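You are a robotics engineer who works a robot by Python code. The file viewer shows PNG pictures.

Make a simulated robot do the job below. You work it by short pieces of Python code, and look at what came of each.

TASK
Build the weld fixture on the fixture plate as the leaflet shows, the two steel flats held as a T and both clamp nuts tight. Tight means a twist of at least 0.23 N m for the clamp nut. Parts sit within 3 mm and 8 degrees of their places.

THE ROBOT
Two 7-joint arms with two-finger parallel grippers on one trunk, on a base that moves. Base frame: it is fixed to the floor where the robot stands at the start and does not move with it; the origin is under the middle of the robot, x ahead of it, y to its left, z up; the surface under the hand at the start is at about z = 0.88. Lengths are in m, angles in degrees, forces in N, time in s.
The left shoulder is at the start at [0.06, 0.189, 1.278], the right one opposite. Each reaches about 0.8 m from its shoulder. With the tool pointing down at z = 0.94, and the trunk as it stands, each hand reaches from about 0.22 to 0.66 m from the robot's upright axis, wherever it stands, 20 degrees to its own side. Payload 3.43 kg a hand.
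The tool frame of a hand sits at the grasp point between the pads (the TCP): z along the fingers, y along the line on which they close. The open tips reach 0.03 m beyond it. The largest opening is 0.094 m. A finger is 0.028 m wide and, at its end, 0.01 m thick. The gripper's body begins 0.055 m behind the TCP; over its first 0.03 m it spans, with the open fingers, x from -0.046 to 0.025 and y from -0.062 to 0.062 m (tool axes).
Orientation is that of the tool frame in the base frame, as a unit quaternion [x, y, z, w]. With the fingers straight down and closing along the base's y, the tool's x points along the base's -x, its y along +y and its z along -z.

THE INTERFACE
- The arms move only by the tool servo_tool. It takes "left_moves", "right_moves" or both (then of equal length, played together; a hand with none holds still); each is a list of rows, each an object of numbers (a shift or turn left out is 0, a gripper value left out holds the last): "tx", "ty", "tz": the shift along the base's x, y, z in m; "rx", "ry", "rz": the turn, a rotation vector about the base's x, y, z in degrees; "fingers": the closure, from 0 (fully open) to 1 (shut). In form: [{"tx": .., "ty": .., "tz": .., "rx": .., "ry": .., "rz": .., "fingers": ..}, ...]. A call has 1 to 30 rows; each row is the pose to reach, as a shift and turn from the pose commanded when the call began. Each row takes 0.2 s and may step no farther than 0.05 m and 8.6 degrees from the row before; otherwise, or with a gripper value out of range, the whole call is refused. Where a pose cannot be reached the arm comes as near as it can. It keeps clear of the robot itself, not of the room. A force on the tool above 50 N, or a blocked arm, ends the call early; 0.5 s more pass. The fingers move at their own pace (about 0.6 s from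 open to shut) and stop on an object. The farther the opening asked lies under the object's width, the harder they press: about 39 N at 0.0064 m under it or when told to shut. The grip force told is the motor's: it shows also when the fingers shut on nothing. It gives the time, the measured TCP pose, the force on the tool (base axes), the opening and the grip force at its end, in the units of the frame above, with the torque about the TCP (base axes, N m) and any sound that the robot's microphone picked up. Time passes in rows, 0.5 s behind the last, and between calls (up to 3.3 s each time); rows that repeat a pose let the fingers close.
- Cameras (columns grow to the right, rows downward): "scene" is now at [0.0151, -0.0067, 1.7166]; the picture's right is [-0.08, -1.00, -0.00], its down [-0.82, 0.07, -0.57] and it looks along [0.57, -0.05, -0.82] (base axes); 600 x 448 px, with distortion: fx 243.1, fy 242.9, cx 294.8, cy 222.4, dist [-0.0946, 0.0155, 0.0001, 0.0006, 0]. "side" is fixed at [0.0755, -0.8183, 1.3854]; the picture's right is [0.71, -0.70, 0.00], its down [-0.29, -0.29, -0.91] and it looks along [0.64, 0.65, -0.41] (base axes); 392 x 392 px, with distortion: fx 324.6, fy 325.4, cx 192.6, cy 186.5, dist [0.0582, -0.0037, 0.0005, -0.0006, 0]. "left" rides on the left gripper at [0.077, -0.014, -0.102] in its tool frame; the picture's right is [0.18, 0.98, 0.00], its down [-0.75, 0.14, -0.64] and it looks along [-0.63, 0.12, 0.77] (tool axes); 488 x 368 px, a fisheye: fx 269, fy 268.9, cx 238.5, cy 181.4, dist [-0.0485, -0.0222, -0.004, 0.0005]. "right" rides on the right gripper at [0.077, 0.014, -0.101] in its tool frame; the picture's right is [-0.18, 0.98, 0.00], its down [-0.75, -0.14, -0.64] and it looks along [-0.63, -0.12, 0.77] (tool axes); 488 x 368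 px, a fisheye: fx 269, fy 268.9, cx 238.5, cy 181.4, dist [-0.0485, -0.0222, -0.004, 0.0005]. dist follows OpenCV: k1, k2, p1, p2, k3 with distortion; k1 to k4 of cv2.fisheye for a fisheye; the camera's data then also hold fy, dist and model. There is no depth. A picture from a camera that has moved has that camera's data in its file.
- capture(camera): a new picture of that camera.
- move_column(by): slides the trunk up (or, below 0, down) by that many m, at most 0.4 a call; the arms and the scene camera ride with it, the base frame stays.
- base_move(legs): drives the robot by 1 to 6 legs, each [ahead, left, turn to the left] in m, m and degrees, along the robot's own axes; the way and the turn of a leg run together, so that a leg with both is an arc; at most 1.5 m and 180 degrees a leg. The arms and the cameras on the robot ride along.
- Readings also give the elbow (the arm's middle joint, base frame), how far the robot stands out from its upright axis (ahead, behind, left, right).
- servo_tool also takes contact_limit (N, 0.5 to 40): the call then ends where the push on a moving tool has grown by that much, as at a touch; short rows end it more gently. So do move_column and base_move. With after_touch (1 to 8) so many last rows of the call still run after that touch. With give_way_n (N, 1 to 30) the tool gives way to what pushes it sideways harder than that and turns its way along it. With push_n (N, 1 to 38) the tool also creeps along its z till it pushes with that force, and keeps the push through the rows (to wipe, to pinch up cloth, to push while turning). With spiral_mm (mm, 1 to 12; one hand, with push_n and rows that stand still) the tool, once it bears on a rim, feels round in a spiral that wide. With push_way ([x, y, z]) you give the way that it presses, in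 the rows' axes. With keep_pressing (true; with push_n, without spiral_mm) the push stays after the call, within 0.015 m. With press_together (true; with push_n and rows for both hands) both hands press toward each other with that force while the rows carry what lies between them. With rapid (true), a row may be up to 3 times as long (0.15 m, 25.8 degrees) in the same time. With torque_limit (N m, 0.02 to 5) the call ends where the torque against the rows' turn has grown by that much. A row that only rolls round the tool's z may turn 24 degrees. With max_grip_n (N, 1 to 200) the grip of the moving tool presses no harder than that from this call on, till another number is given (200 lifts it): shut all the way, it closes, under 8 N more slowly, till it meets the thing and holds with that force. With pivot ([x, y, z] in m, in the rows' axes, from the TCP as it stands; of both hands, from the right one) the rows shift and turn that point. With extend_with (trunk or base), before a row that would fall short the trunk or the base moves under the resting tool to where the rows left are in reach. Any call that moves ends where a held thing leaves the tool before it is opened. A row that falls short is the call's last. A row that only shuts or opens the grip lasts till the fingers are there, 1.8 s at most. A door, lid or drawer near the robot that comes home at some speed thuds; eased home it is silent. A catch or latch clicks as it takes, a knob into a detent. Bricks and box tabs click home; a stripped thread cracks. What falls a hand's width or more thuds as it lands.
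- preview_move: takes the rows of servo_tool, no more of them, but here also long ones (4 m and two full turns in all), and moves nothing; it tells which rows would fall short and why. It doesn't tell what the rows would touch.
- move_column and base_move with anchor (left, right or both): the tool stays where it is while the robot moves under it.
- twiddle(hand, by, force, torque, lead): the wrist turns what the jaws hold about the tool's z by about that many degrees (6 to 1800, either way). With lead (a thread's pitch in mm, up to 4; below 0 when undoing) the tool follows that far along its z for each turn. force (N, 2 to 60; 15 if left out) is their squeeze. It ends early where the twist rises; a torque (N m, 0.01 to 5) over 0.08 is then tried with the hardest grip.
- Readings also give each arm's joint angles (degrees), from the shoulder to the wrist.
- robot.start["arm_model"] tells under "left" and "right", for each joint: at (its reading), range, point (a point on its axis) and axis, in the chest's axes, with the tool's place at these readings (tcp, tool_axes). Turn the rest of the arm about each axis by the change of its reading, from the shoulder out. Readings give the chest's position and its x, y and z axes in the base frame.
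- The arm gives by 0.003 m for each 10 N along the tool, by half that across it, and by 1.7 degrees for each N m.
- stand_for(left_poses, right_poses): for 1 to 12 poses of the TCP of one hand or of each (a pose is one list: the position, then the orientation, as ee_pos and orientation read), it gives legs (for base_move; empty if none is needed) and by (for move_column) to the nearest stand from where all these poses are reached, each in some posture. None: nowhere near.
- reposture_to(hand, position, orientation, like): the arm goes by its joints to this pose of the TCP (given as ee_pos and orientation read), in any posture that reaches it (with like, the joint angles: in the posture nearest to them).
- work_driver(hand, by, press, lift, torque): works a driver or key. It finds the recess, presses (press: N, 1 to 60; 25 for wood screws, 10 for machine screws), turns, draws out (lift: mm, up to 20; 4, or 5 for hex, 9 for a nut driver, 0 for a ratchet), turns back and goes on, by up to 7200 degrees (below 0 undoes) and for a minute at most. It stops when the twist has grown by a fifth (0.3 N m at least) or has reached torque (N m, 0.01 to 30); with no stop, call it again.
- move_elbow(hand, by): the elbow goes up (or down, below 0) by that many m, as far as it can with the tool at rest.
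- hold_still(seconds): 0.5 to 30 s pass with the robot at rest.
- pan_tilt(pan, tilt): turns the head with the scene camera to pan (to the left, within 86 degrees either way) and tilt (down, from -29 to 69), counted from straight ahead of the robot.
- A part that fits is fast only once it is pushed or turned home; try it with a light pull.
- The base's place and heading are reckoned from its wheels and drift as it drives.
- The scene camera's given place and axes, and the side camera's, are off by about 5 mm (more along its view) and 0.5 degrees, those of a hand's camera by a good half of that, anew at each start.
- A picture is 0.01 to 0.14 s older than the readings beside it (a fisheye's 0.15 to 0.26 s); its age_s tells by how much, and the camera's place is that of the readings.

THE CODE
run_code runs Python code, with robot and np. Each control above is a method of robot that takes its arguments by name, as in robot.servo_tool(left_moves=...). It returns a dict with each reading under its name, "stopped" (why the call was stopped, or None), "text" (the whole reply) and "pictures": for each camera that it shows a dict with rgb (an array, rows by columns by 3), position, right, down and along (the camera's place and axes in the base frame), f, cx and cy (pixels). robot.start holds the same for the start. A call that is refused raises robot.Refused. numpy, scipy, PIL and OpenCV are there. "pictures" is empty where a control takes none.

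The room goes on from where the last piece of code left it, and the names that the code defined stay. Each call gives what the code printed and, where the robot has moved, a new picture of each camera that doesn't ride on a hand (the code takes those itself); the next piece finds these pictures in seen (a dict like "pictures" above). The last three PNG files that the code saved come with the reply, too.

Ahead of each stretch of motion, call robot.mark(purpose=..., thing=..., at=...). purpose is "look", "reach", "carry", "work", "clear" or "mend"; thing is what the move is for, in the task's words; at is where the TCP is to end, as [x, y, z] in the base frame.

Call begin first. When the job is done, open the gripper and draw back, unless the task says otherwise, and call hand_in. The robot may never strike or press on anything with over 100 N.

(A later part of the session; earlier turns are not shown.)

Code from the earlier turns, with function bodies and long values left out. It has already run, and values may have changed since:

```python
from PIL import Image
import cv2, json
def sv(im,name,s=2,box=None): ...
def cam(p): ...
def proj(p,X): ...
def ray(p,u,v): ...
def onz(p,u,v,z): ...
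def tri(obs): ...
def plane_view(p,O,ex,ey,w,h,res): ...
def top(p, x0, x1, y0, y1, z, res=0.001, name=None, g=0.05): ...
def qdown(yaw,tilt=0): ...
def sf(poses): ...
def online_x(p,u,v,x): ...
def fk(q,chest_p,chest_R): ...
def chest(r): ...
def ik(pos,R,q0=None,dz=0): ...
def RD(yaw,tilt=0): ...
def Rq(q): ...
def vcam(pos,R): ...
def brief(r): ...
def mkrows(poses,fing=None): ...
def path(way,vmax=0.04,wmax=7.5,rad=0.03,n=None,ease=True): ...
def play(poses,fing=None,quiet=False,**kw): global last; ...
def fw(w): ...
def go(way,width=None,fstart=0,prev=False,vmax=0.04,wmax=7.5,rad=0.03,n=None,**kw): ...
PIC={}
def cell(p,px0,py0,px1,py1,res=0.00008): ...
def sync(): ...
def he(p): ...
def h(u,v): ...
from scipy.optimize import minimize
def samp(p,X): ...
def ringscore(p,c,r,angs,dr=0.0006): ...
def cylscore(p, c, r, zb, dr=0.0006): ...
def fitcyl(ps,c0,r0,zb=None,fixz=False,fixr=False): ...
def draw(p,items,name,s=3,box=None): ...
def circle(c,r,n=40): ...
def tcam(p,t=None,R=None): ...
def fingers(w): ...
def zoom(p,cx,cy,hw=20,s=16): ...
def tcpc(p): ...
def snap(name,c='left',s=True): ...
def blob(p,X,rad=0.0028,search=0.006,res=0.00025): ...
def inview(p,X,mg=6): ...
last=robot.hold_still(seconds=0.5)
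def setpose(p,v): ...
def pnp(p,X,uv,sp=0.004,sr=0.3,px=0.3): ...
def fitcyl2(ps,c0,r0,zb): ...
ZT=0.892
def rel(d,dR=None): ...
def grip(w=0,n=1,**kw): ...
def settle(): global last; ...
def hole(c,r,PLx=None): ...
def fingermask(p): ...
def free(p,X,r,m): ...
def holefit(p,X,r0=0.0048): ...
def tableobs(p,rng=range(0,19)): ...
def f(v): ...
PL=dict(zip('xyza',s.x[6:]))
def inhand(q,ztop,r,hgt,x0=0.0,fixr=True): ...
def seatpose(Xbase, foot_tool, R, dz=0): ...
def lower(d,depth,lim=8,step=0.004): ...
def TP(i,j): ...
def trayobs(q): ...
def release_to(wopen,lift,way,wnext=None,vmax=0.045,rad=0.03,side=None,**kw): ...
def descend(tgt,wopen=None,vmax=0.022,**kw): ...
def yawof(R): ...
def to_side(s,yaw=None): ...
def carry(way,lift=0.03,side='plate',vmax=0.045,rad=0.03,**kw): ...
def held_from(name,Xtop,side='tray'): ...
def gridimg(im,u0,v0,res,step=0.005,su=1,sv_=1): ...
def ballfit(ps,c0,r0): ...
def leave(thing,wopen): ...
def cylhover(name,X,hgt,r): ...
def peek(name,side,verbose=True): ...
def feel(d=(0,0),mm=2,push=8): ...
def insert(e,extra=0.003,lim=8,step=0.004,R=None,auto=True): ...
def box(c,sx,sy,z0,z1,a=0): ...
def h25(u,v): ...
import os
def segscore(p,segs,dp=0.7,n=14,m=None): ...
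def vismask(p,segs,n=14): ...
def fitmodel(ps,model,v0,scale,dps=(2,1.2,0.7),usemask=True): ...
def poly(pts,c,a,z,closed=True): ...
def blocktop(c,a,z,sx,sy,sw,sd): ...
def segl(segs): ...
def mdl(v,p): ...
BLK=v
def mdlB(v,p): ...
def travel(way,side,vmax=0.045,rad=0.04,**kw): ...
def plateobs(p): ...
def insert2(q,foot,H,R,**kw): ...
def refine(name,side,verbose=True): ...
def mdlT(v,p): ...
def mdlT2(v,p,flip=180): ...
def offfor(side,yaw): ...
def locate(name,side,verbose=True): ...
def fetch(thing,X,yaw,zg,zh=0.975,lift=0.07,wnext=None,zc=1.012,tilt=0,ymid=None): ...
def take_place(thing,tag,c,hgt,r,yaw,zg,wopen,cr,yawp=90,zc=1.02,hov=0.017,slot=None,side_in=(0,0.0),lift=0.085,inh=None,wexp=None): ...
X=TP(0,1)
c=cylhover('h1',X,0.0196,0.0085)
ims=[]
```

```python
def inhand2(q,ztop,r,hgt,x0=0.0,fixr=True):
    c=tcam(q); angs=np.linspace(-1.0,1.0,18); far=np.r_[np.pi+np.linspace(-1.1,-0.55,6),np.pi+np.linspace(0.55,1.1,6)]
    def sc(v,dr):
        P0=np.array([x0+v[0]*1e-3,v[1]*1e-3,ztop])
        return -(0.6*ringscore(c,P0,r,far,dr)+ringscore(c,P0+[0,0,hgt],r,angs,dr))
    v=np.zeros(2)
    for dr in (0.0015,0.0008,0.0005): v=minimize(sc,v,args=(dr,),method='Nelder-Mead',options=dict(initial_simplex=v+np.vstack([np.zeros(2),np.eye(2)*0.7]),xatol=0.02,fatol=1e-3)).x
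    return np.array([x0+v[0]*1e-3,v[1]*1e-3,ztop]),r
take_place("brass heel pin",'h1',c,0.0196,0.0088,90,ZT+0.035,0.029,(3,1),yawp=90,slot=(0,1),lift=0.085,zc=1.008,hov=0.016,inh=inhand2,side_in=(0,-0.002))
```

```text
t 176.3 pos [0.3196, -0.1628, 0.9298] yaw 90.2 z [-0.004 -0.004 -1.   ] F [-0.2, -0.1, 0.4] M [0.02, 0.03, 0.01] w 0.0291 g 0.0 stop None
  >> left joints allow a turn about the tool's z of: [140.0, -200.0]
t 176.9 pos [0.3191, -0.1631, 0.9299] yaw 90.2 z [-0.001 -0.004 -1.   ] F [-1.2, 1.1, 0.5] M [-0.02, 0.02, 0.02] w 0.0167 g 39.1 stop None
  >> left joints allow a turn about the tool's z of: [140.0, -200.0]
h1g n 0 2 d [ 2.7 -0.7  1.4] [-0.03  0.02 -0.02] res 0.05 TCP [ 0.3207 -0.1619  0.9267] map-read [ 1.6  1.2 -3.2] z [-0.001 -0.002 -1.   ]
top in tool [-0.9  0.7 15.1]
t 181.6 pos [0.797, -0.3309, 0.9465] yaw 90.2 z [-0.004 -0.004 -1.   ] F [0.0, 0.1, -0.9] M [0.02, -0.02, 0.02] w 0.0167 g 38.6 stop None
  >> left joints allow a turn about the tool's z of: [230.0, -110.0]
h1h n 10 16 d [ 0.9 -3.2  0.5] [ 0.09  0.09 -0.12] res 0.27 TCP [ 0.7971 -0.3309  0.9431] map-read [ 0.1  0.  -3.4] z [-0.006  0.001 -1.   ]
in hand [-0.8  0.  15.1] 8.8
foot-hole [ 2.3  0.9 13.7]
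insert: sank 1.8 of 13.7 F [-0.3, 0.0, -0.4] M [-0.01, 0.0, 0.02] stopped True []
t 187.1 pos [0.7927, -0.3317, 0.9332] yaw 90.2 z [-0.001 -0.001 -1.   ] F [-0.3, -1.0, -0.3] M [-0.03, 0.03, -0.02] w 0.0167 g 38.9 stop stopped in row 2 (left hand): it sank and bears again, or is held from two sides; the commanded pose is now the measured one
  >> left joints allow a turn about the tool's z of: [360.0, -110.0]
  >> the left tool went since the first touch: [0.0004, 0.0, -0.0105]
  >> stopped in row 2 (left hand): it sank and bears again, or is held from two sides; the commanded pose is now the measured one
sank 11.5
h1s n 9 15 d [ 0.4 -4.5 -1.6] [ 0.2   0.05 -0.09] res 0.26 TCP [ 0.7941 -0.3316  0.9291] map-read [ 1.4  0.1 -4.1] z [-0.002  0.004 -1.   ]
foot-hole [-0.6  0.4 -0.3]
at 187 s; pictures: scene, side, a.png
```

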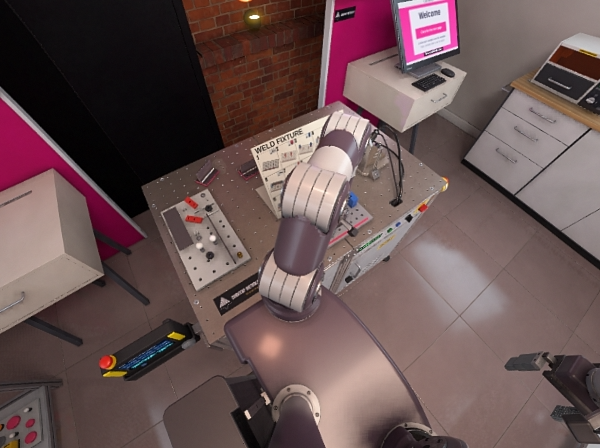

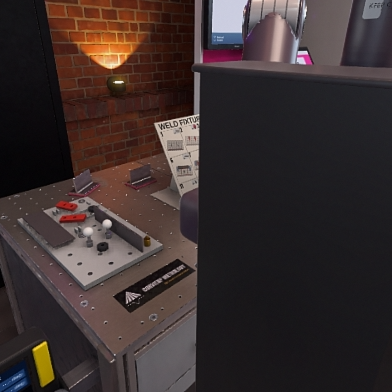

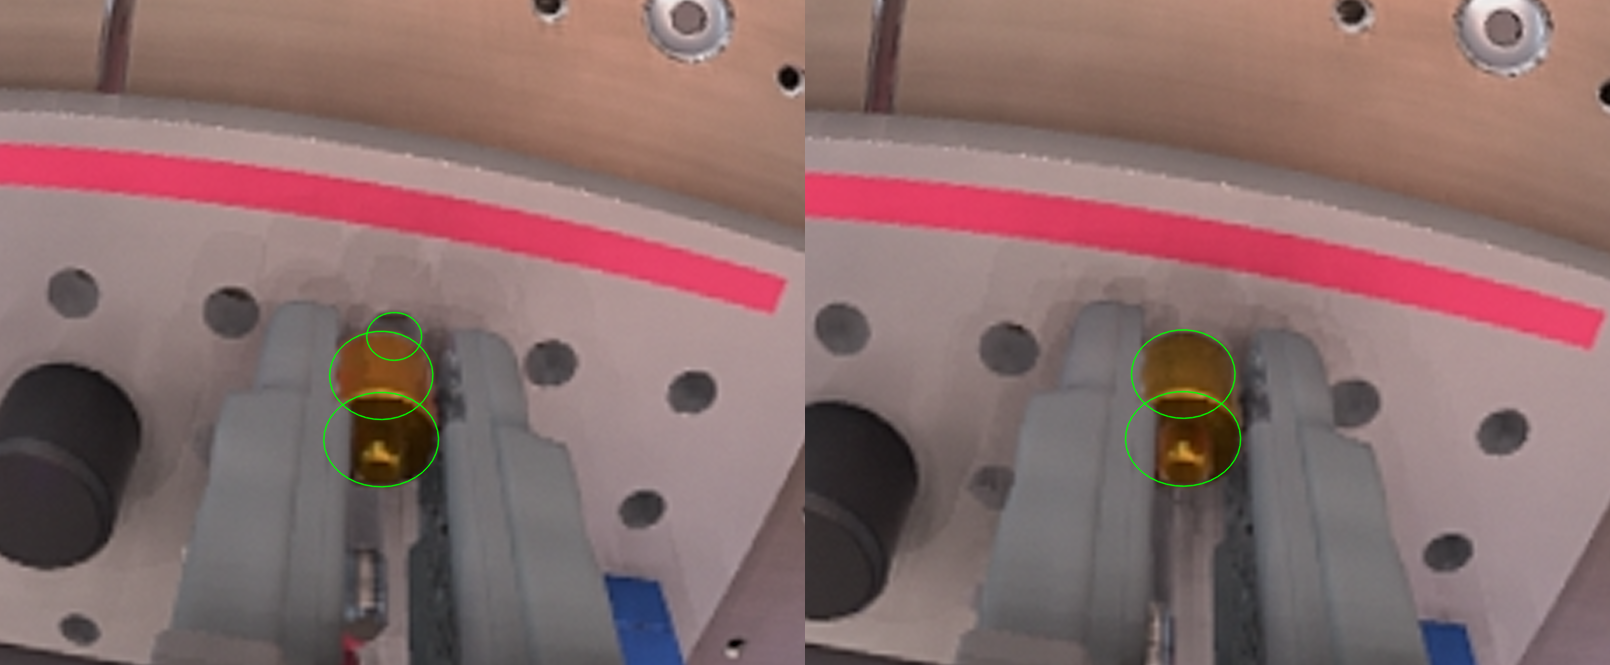

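```python
leave("brass heel pin",0.029)
X=TP(3,0); fetch("second brass heel pin",X,180,0.927,zh=0.975,lift=0.065,zc=1.005)
c=cylhover('h2',X,0.0196,0.0088)
```

```text
t 192.2 pos [0.4805, -0.2103, 0.9793] yaw 179.9 z [-0.006  0.004 -1.   ] F [-0.3, -0.4, -0.4] M [0.04, -0.01, 0.0] w 0.0292 g 0.1 stop None
  >> left joints allow a turn about the tool's z of: [360.0, -90.0]
h2 n 0 14 d [ 3.6 -0.5 -0.1] [-0.12  0.08 -0.06] res 0.20 TCP [ 0.4822 -0.2096  0.9755] map-read [ 1.7  0.8 -3.8] z [-0.005  0.001 -1.   ]
part-grid [ 0.1  0.5 19.6] hand-part [ 0.1  0.9 63.9]
at 193 s; pictures: scene, side, a.png
```

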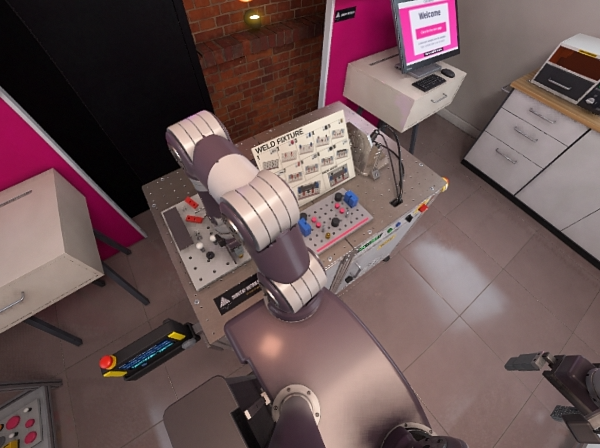

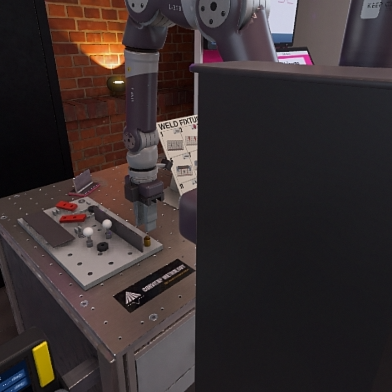

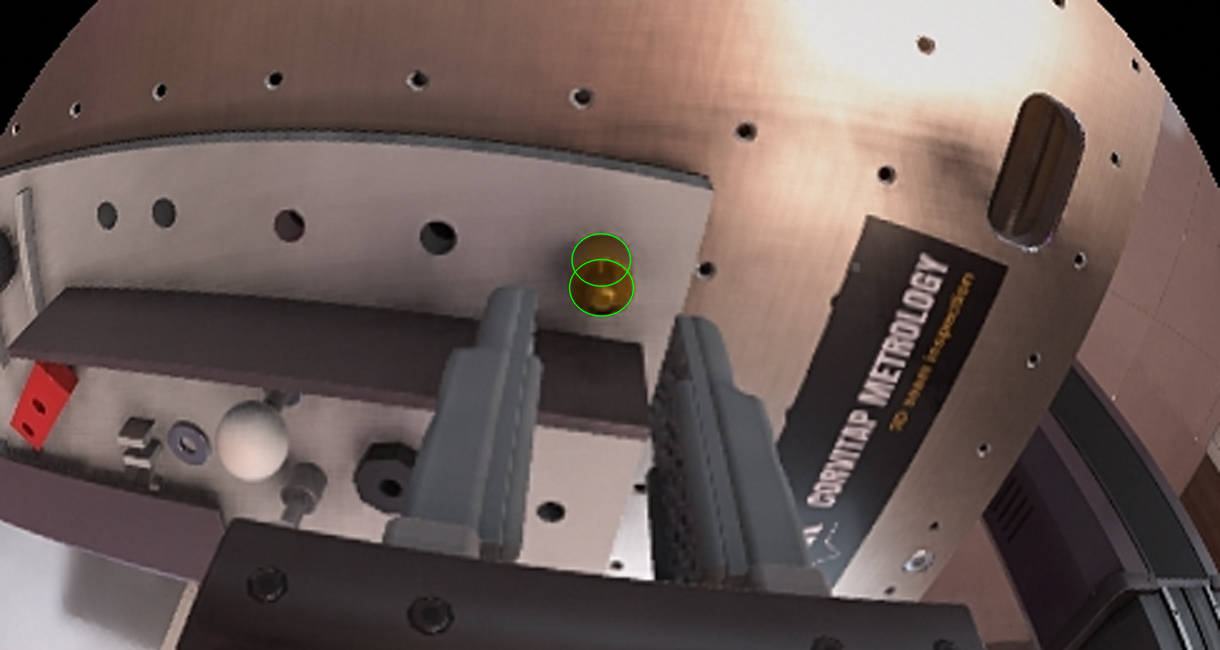

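```python
take_place("second brass heel pin",'h2',c,0.0196,0.0088,180,ZT+0.035,0.029,(7,1),yawp=90,slot=(3,0),lift=0.075,zc=1.006,hov=0.017,inh=inhand2,side_in=(0,-0.002))
```

```text
t 193.9 pos [0.4808, -0.2129, 0.9309] yaw 179.9 z [-0.004  0.002 -1.   ] F [-0.3, -0.5, 0.2] M [0.01, 0.02, 0.01] w 0.0292 g 0.1 stop None
  >> left joints allow a turn about the tool's z of: [360.0, -250.0]
t 194.4 pos [0.48, -0.2113, 0.9305] yaw 179.9 z [-0.004  0.002 -1.   ] F [-0.7, 0.1, 0.0] M [0.01, -0.02, -0.01] w 0.0166 g 39.1 stop None
  >> left joints allow a turn about the tool's z of: [360.0, -250.0]
h2g n 0 10 d [ 2.6 -0.  -0.5] [-0.06  0.21 -0.08] res 0.06 TCP [ 0.4822 -0.2115  0.9273] map-read [ 2.2 -0.2 -3.2] z [-0.007 -0.    -1.   ]
top in tool [ 0.  -0.9 15.7]
t 199.3 pos [0.9124, -0.3294, 0.9484] yaw 90.0 z [ 0.003 -0.003 -1.   ] F [-0.7, 0.8, -1.8] M [-0.01, 0.01, -0.01] w 0.0166 g 39.5 stop None
  >> left joints allow a turn about the tool's z of: [230.0, -100.0]
h2h n 9 17 d [-0.3 -4.5 -0.6] [ 0.23  0.08 -0.1 ] res 0.40 TCP [ 0.9129 -0.3315  0.944 ] map-read [ 0.4 -2.2 -4.4] z [ 0.002  0.001 -1.   ]
in hand [-0.  -0.5 15.7] 8.8
foot-hole [-1.1 -0.5 14. ]
insert: sank 14.7 of 14.0 F [-1.0, 2.2, 1.0] M [0.07, 0.06, -0.02] stopped True []
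h2s n 9 15 d [ 1.7 -4.2 -0.1] [ 0.16  0.08 -0.08] res 0.55 TCP [ 0.915  -0.3309  0.9296] map-read [ 0.8 -0.7 -4.1] z [-0.008  0.    -1.   ]
foot-hole [ 0.7  0.  -0.4]
at 202 s; pictures: scene, side, a.png
```

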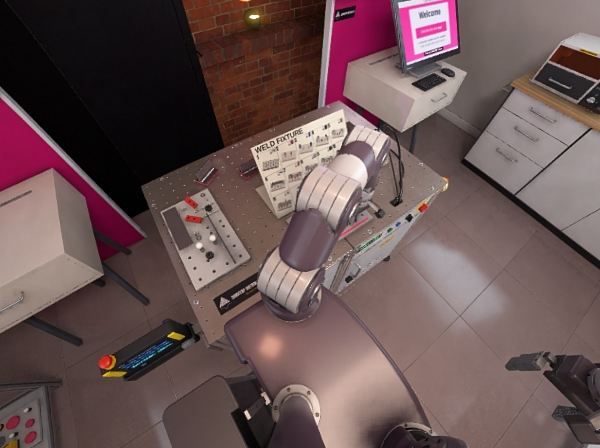

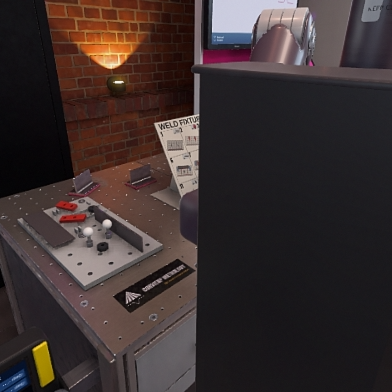

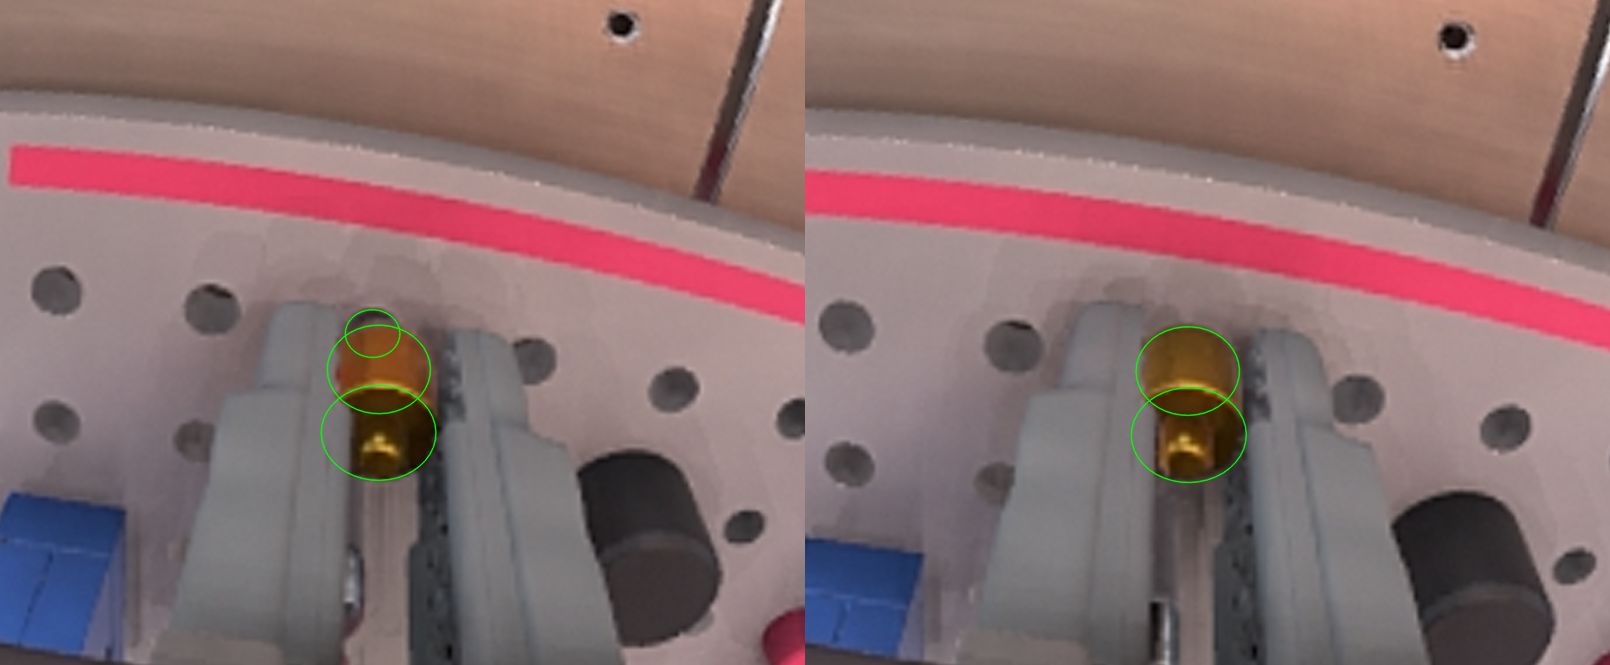

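```python
def rect(c,a,z,sx,sy): 
    return poly([(-sx/2,-sy/2),(sx/2,-sy/2),(sx/2,-sy/6),(sx/2,sy/6),(sx/2,sy/2),(-sx/2,sy/2),(-sx/2,sy/6),(-sx/2,-sy/6)],c,a,z)
ps=[PIC[k] for k in('b2r','t4r','k1r','b1lr','t3r','h1r')]
mF=lambda v,p: rect(v[:2],v[2],v[3],v[4],v[5])
vF=fitmodel(ps,mF,[0.3268,0.036,0,0.9045,0.058,0.206],[0.001,0.001,0.5,0.001,0.001,0.001]); print(vF.round(4))
ims=[]
for k in ['b2r','b2gr','t4r','b1lr']:
    im=top(PIC[k],0.28,0.42,-0.09,0.17,vF[3],0.00036,None,0.02); ims.append(im)
Image.fromarray(np.hstack(ims)).save('a.png')
Image.fromarray(np.vstack([draw(PIC['t4r'],segl(mF(vF,0)),None,6,(340,30,488,180))[:, :888],draw(PIC['k1r'],segl(mF(vF,0)),None,6,(170,130,318,200))])).save('b.png')
sv(seen['side'],'c.png',14,(10,195,100,260))
```

```text
[0.3276 0.0361 0.2141 0.9048 0.0578 0.2077]
at 202 s; pictures: a.png, b.png, c.png
```

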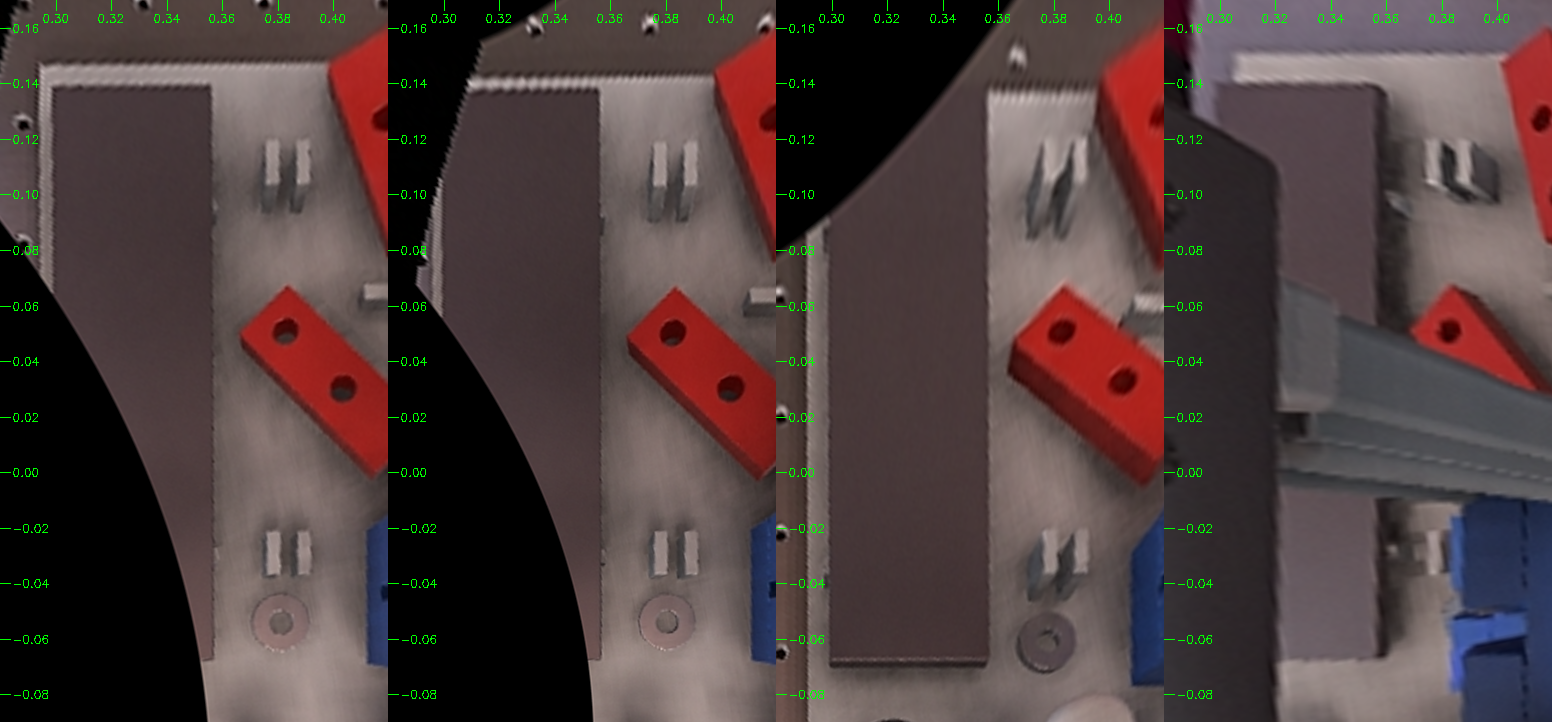

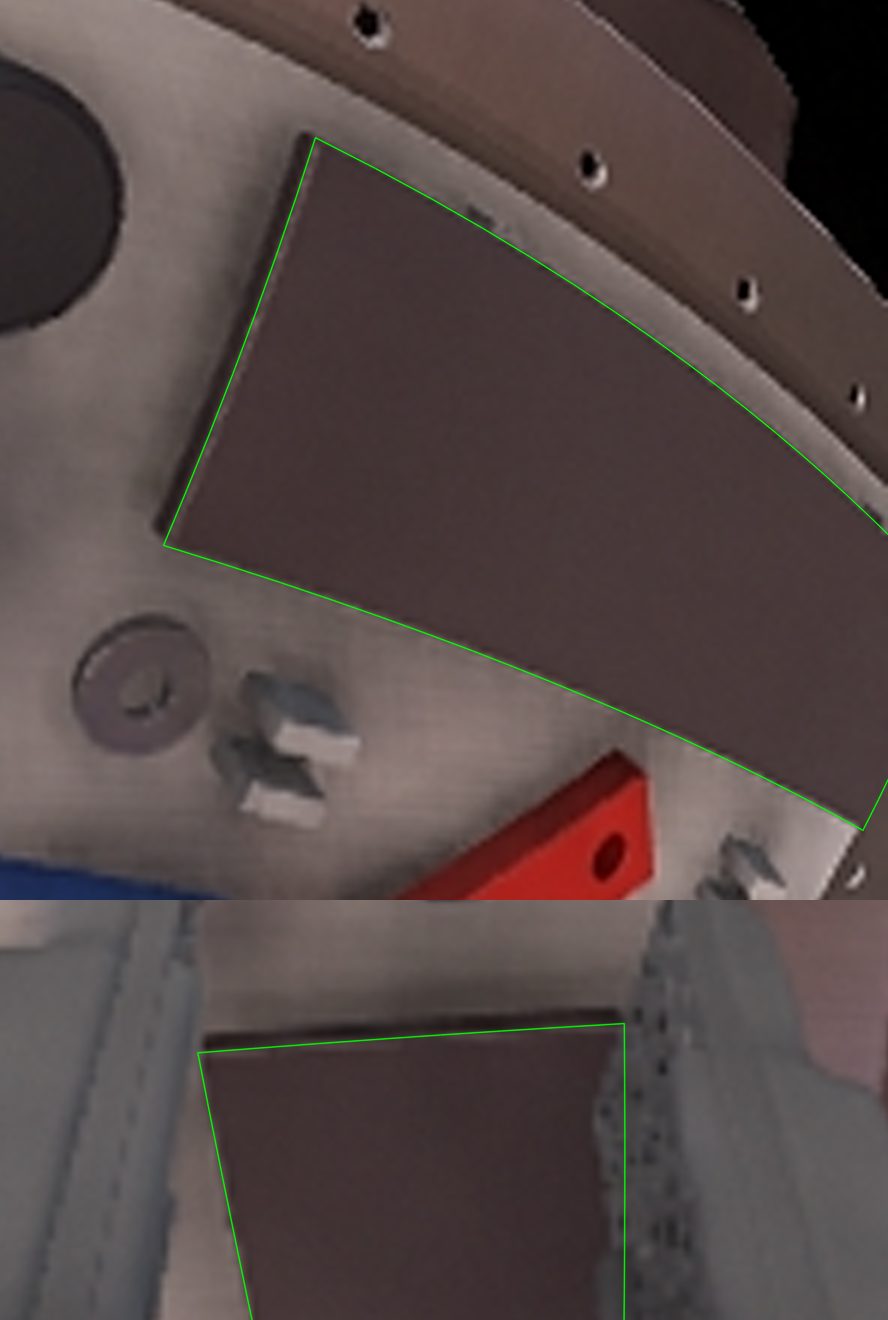

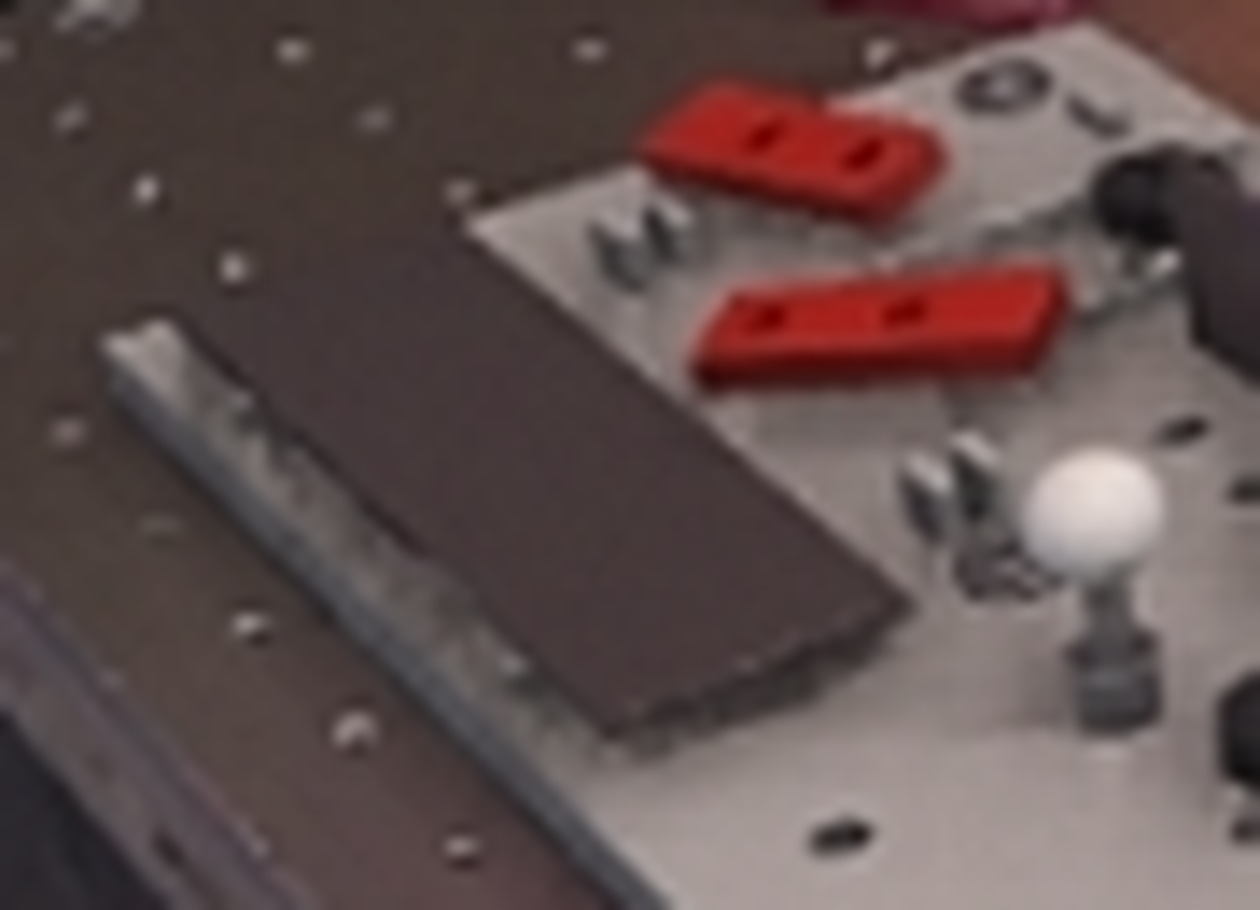

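```python
ZB=PL['z']+0.0502
ps=[PIC[k] for k in('k1hr','k1sr')]
vL=fitmodel(ps,lambda v,p:blocktop(v[:2],180+v[2],ZB,*BLK[5:9]),[0.7358,-0.256,0],[0.001,0.001,1]); 
ps=[PIC[k] for k in('k2hr','k2sr')]
vR=fitmodel(ps,lambda v,p:blocktop(v[:2],v[2],ZB,*BLK[5:9]),[0.9734,-0.256,0],[0.001,0.001,1]); print(vL.round(4),vR.round(4),'gap',vR[0]-vL[0]-BLK[5])
leave("second brass heel pin",0.029)
X=np.array([vF[0],vF[1]-0.035,ZT]); fetch("base steel flat",X,90,0.9265,zh=0.968,lift=0.065,zc=1.008,wnext=0.072)
q=locate('f1','tray'); print(last['left_joint angles'])
mF1=lambda v,p: rect(v[:2],v[2],vF[3],vF[4],vF[5])
v=fitmodel([q],mF1,vF[:3],[0.001,0.001,0.5]); print(v.round(4))
draw(q,segl(mF1(v,0)),'a.png',2.5,(0,0,488,260));
```

```text
[ 0.7361 -0.2566  0.2475] [ 0.9729 -0.2555 -0.4461] gap 0.20972742563195737
t 207.2 pos [0.329, -0.0009, 0.9725] yaw 90.0 z [ 0.003  0.003 -1.   ] F [0.3, 0.8, -0.1] M [0.01, 0.02, 0.0] w 0.0724 g 0.0 stop None
  >> left joints allow a turn about the tool's z of: [150.0, -190.0]
f1 n 0 9 d [ 3.2 -1.   0.1] [ 0.12  0.04 -0.13] res 0.17 TCP [3.315e-01 9.000e-04 9.694e-01] map-read [ 2.8  2.2 -2.9] z [ 0.003  0.004 -1.   ]
[110.9, 65.9, 16.8, 48.7, 0.3, 48.6, -21.5]
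[0.328  0.0355 0.0695]
at 208 s; pictures: scene, side, a.png
```

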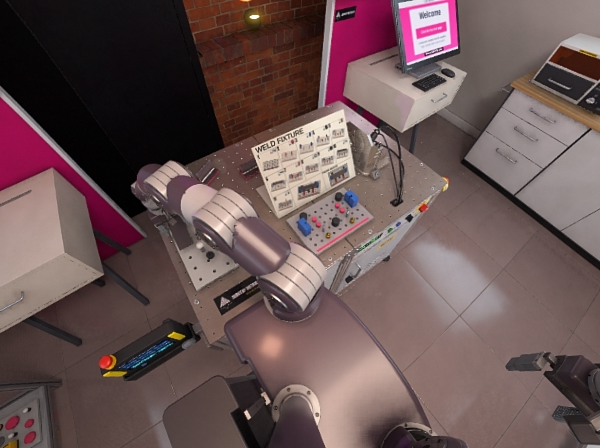

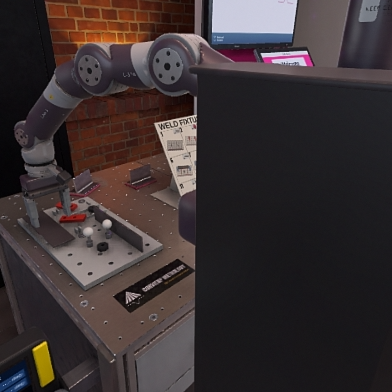

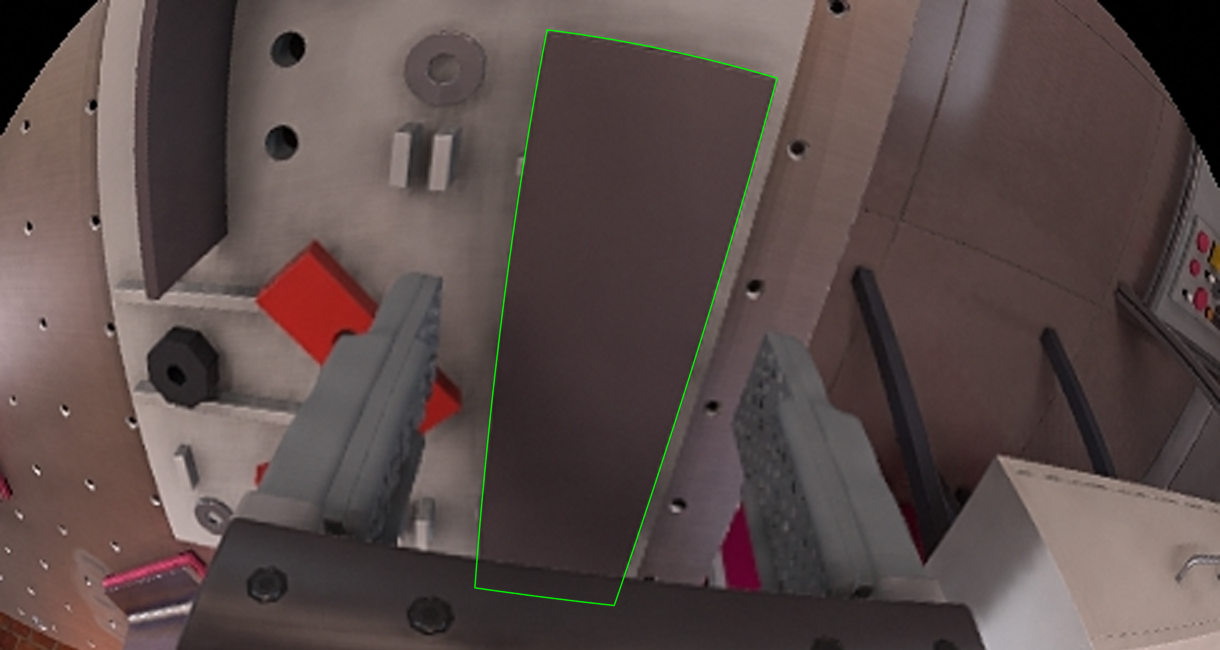

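```python
print(last['chest position'],last['trunk travel left (down, up)'])
descend(([0.3283,0.002,0.9268],RD(90)),0.071)
grip(0)
g=peek('f1g','tray'); vg=fitmodel([g],mF1,v,[0.001,0.001,0.5]); print(vg.round(4))
Ftop=g['Rc'].inv().apply(np.r_[vg[:2],vF[3]]-g['tc']); print('top centre in tool',(Ftop*1000).round(1))
robot.mark(purpose="carry",thing="base steel flat",at=[0.82,-0.256,0.935])
play([rel([0,0,z]) for z in (0.004,0.012,0.026,0.036)])
q=snap('f1l',s=False)
Image.fromarray(np.vstack([draw(g,segl(mF1(vg,0)),None,2.5,(0,0,488,260)),draw(q,[],None,2.5,(0,0,488,260))])).save('a.png')
```

```text
[0.4619, -0.6863, 1.2808] [-0.853, 0.137]
t 208.8 pos [0.3221, 0.0007, 0.928] yaw 90.0 z [ 0.006 -0.003 -1.   ] F [0.3, -0.3, -0.5] M [-0.02, -0.01, 0.01] w 0.0704 g 0.1 stop None
  >> left joints allow a turn about the tool's z of: [150.0, -190.0]
t 209.8 pos [0.3231, 0.0, 0.93] yaw 90.3 z [ 0.007 -0.004 -1.   ] F [-0.5, -1.9, -0.1] M [0.2, -0.16, -0.02] w 0.0576 g 38.6 stop None
  >> left joints allow a turn about the tool's z of: [150.0, -190.0]
f1g n 0 1 d [ 3.4 -0.8  0.1] [ 0.02 -0.02 -0.01] res 0.02 TCP [0.326  0.0026 0.9267] map-read [ 2.9  2.6 -3.3] z [ 0.007 -0.003 -1.   ]
[0.3263 0.0357 0.1539]
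top centre in tool [-33.2  -0.4  21.8]
t 211.1 pos [0.3217, -0.001, 0.9642] yaw 90.5 z [ 0.007 -0.01  -1.   ] F [-0.5, 0.4, -4.0] M [-0.17, -0.02, 0.04] w 0.0576 g 39.1 stop None
  >> left joints allow a turn about the tool's z of: [150.0, -190.0]
at 211 s; pictures: scene, side, a.png
```

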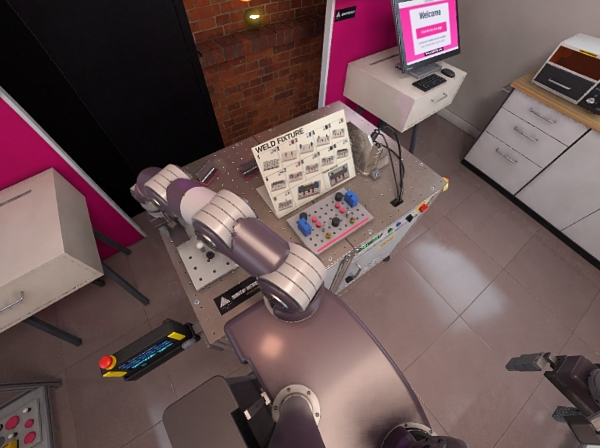

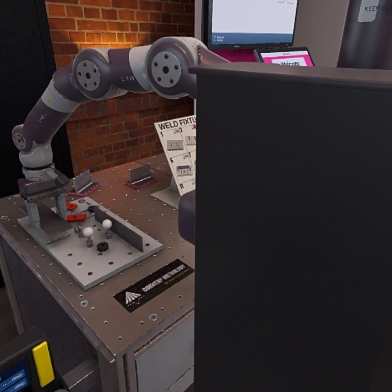

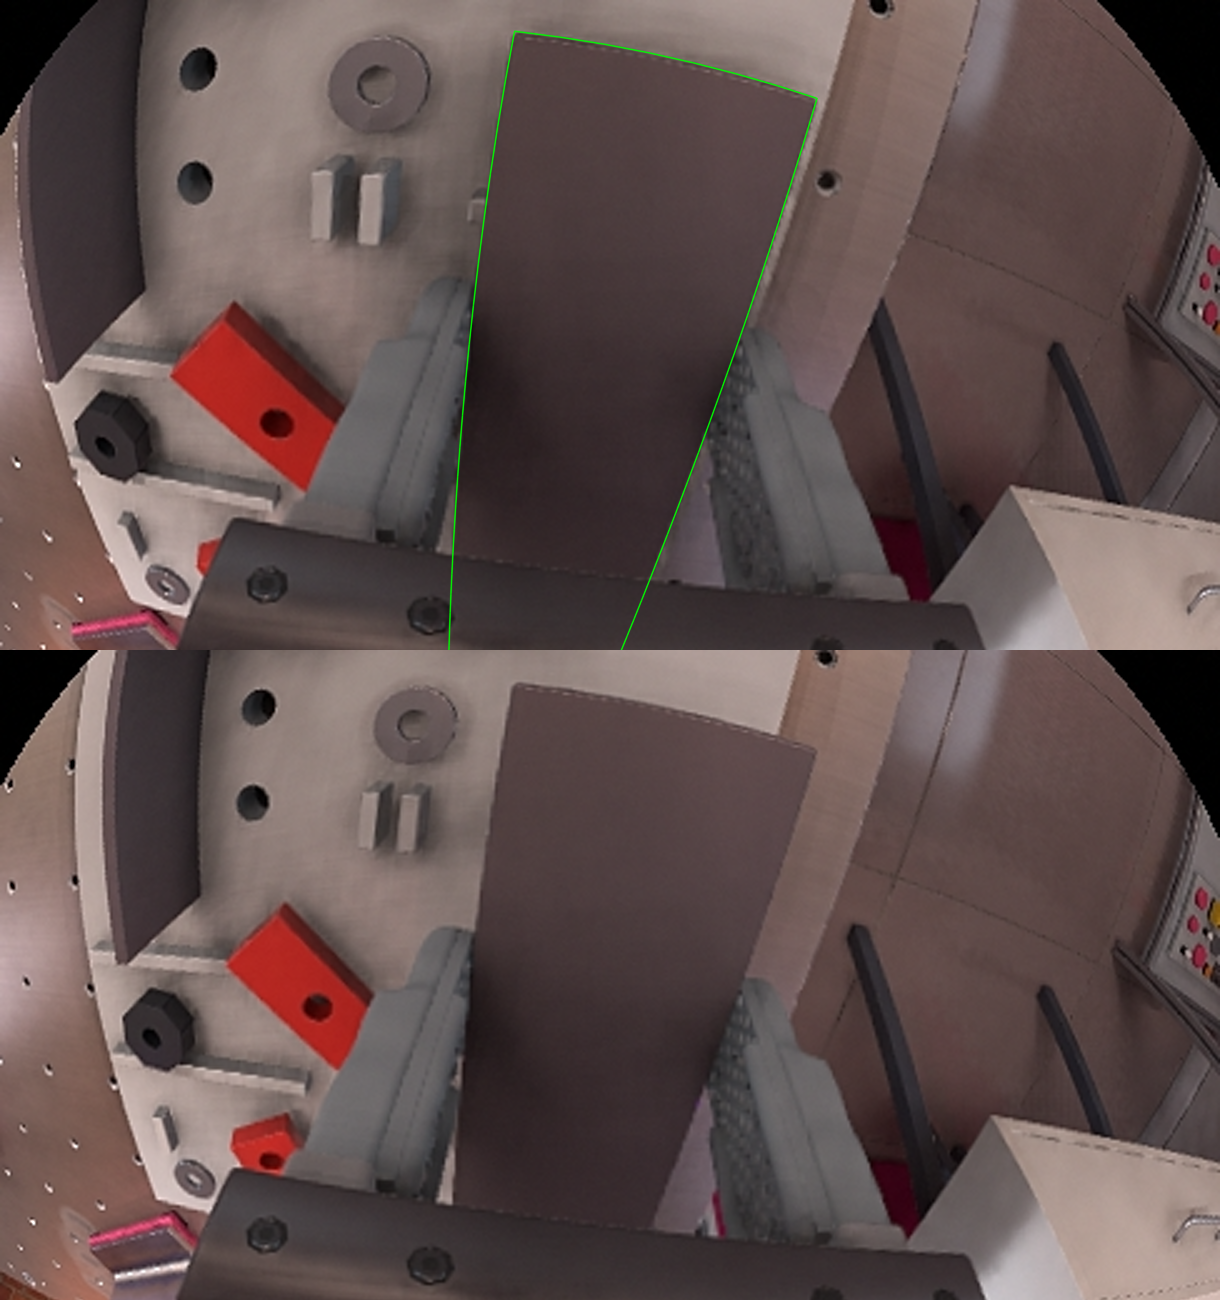

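```python
FC=np.array([(vL[0]+vR[0])/2,-0.256,PL['z']+0.0137]); Ffoot=Ftop+[0,0.0004,0.004]
tp=seatpose(FC,Ffoot,RD(0),0.044); print(tp[0])
travel([([0.335,-0.02,1.005],RD(86)),([0.49,-0.19,1.008],RD(32)),([0.64,-0.255,1.005],RD(0)),([tp[0][0],tp[0][1],1.0],RD(0)),tp],'plate',vmax=0.035,rad=0.05)
settle(); brief(last); q=locate('f1h','plate')
tq=tcam(q)
mFt=lambda v,p: poly([(0.1035,-vF[4]/2),(0.1035,vF[4]/2)],v[:2],v[2],Ftop[2],False)*2+poly([(0.1035,-vF[4]/2),(0.05,-vF[4]/2),(-0.02,-vF[4]/2)],v[:2],v[2],Ftop[2],False)+poly([(0.1035,vF[4]/2),(0.05,vF[4]/2),(-0.02,vF[4]/2)],v[:2],v[2],Ftop[2],False)
for k in ('f1g','f1l','f1h'):
    vt=fitmodel([tcam(PIC[k])],mFt,[Ftop[0],0,0],[0.001,0.001,0.5],usemask=False); print(k,vt.round(4))
i1=draw(tq,segl(mFt(vt,0)),None,2.5,(0,0,488,260)); i2=draw(q,[circle(hole(c_,r),0.005) for c_ in range(1,10) for r in range(1,6)]+segl(blocktop(vL[:2],180+vL[2],ZB,*BLK[5:9])),None,2.5,(0,0,488,260)); Image.fromarray(np.vstack([i1,i2])).save('a.png')
```

```text
[ 0.82132764 -0.25604528  0.97815483]
t 216.2 pos [0.8168, -0.2561, 0.9826] yaw 0.3 z [-0.006 -0.    -1.   ] F [-0.4, 0.4, -5.0] M [0.01, 0.15, 0.0] w 0.0576 g 38.8 stop None
  >> left joints allow a turn about the tool's z of: [130.0, -210.0]
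t 216.7 pos [0.8168, -0.2561, 0.9825] yaw 0.3 z [-0.006 -0.    -1.   ] F [-0.3, 0.5, -4.4] M [0.01, 0.14, 0.0] w 0.0576 g 39.2 stop None
f1h n 4 4 d [-0.6 -1.5  0. ] [-0.16 -0.03 -0.03] res 0.31 TCP [ 0.8182 -0.2559  0.9778] map-read [ 1.4  0.2 -4.7] z [-0.005 -0.003 -1.   ]
f1g [-3.280e-02 -2.000e-04  2.482e-01]
f1l [-3.290e-02 -2.000e-04  2.305e-01]
f1h [-0.0335 -0.0002  0.1764]
at 217 s; pictures: scene, side, a.png
```

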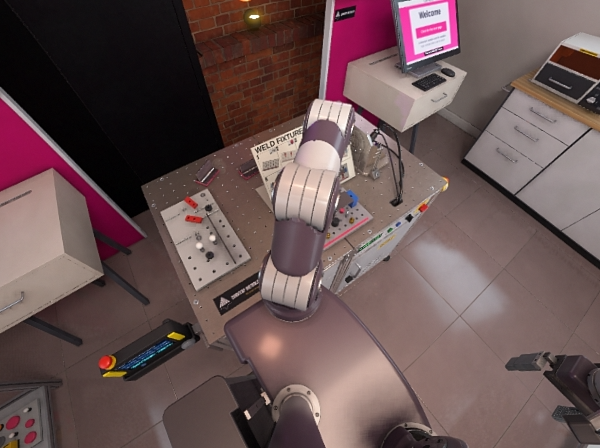

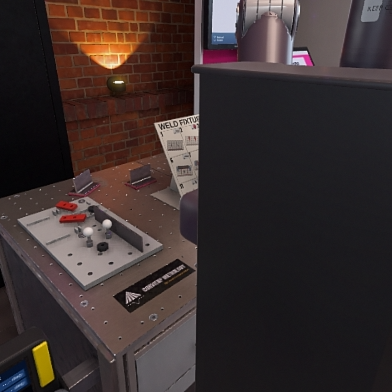

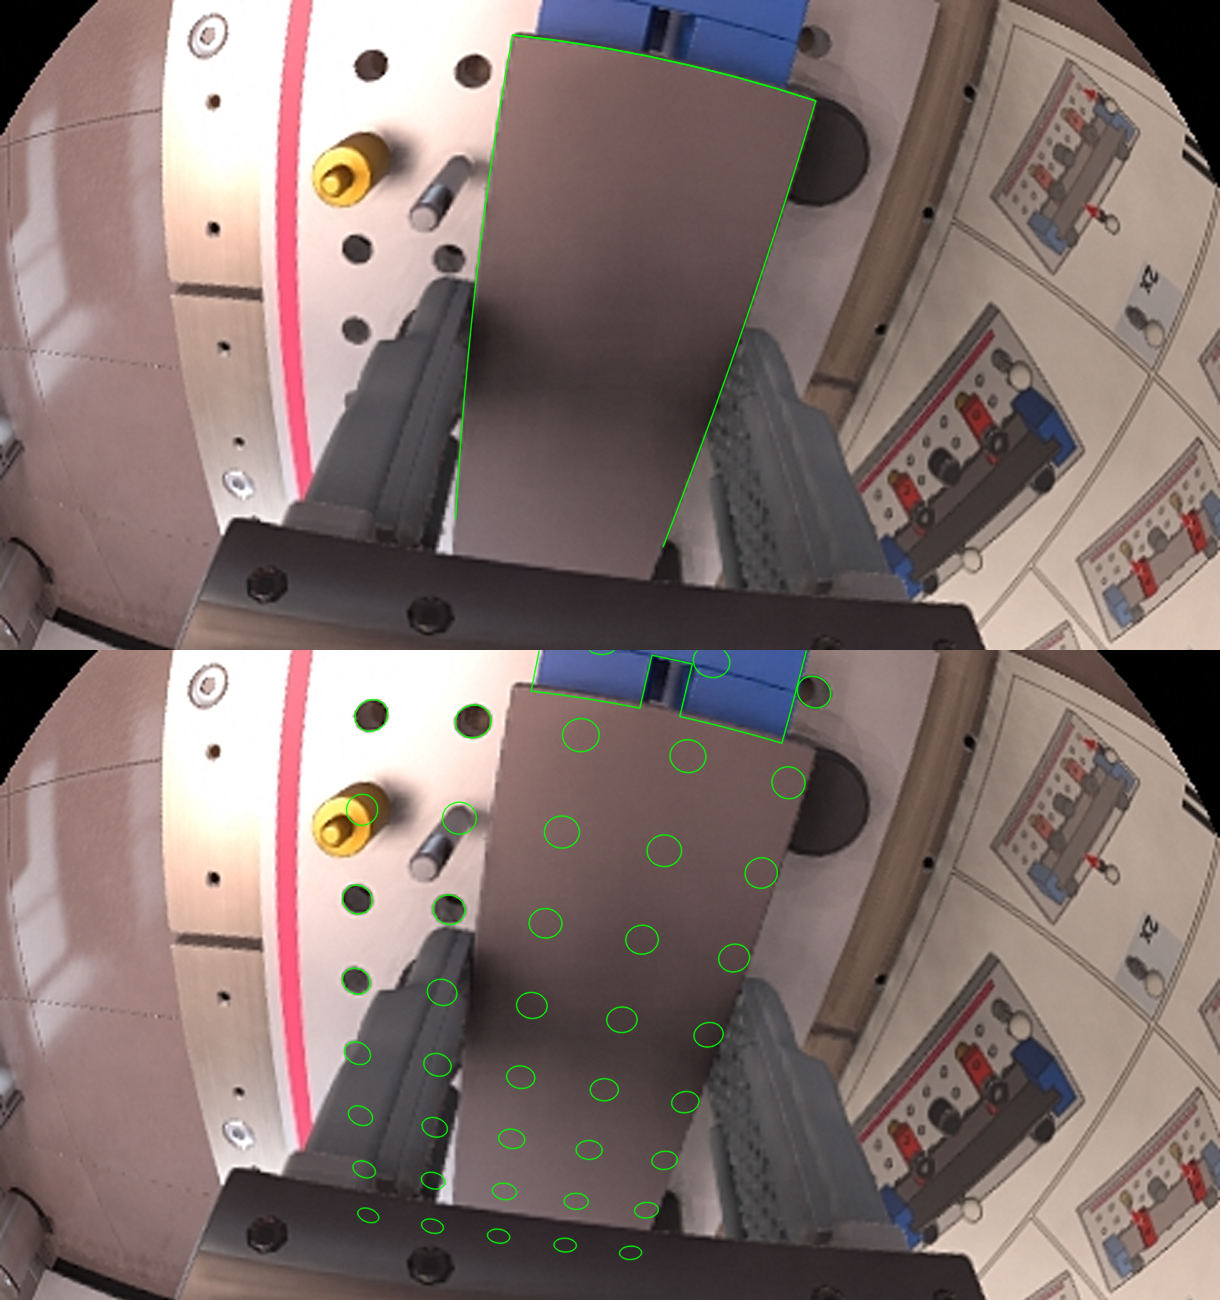

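```python
Ffoot=np.array([-0.0333,-0.0002,Ftop[2]+0.004])
def flatrep(q):
    c=q['tc']+q['Rc'].apply(Ffoot); print('flat centre err',((c-FC)*1000).round(1),'yaw %.2f'%(yawof(q['Rc'])-0.2),'ends z',[round((q['tc']+q['Rc'].apply(Ffoot+[s*0.104,0,0]))[2],4) for s in(1,-1)]); return c-FC
e=flatrep(q)
play([rel([-e[0]*0.7,-e[1],-0.002]),rel([-e[0],-e[1],-0.004])]); settle()
q=locate('f2h','plate'); e=flatrep(q)
i1=top(q,0.735,0.775,-0.295,-0.215,ZB+0.002,0.0001,None,0.005)
Image.fromarray(np.hstack([i1,draw(q,[],None,6,(190,0,340,134))[:800]])).save('a.png')
```

```text
flat centre err [-3.2 -0.1 43.5] yaw -0.03 ends z [np.float64(0.9524), np.float64(0.9513)]
t 217.6 pos [0.82, -0.2553, 0.9766] yaw 0.3 z [-0.006  0.002 -1.   ] F [-0.1, -0.8, -4.5] M [-0.01, 0.17, -0.02] w 0.0576 g 39.1 stop None
  >> left joints allow a turn about the tool's z of: [130.0, -210.0]
f2h n 4 4 d [-1.3 -1.7 -0.7] [-0.22  0.01 -0.08] res 0.35 TCP [ 0.8212 -0.2561  0.9738] map-read [ 1.1 -0.7 -2.8] z [-0.003 -0.002 -1.   ]
flat centre err [-0.  -0.2 39.6] yaw 0.02 ends z [np.float64(0.9483), np.float64(0.9477)]
Traceback (most recent call last):
  File "code66", line 9, in <module>
    Image.fromarray(np.hstack([i1,draw(q,[],None,6,(190,0,340,134))[:800]])).save('a.png')
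                    ~~~~~~~~~^^^^^^^^^^^^^^^^^^^^^^^^^^^^^^^^^^^^^^^^^^^^^^
ValueError: all the input array dimensions except for the concatenation axis must match exactly, but along dimension 0, the array at index 0 has size 799 and the array at index 1 has size 800
at 218 s; pictures: scene, side
```

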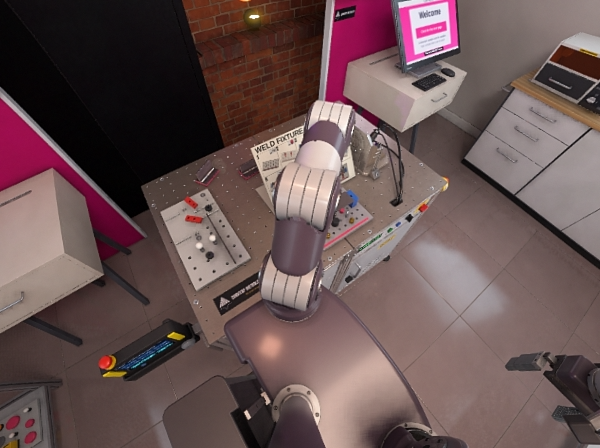

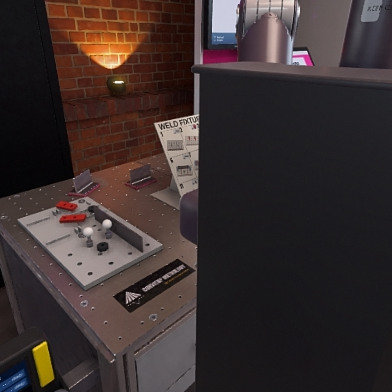

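```python
def hs(*ims):
    hm=max(i.shape[0] for i in ims); return np.hstack([np.pad(i,((0,hm-i.shape[0]),(0,0),(0,0))) for i in ims])
def vs(*ims):
    wm=max(i.shape[1] for i in ims); return np.vstack([np.pad(i,((0,0),(0,wm-i.shape[1]),(0,0))) for i in ims])
def show(im,name='a.png'): Image.fromarray(im).save(name)
show(hs(top(q,0.735,0.775,-0.295,-0.215,ZB+0.002,0.0001,None,0.01),draw(q,[],None,6,(190,0,340,100))))
```

```text
at 218 s; pictures: a.png
```

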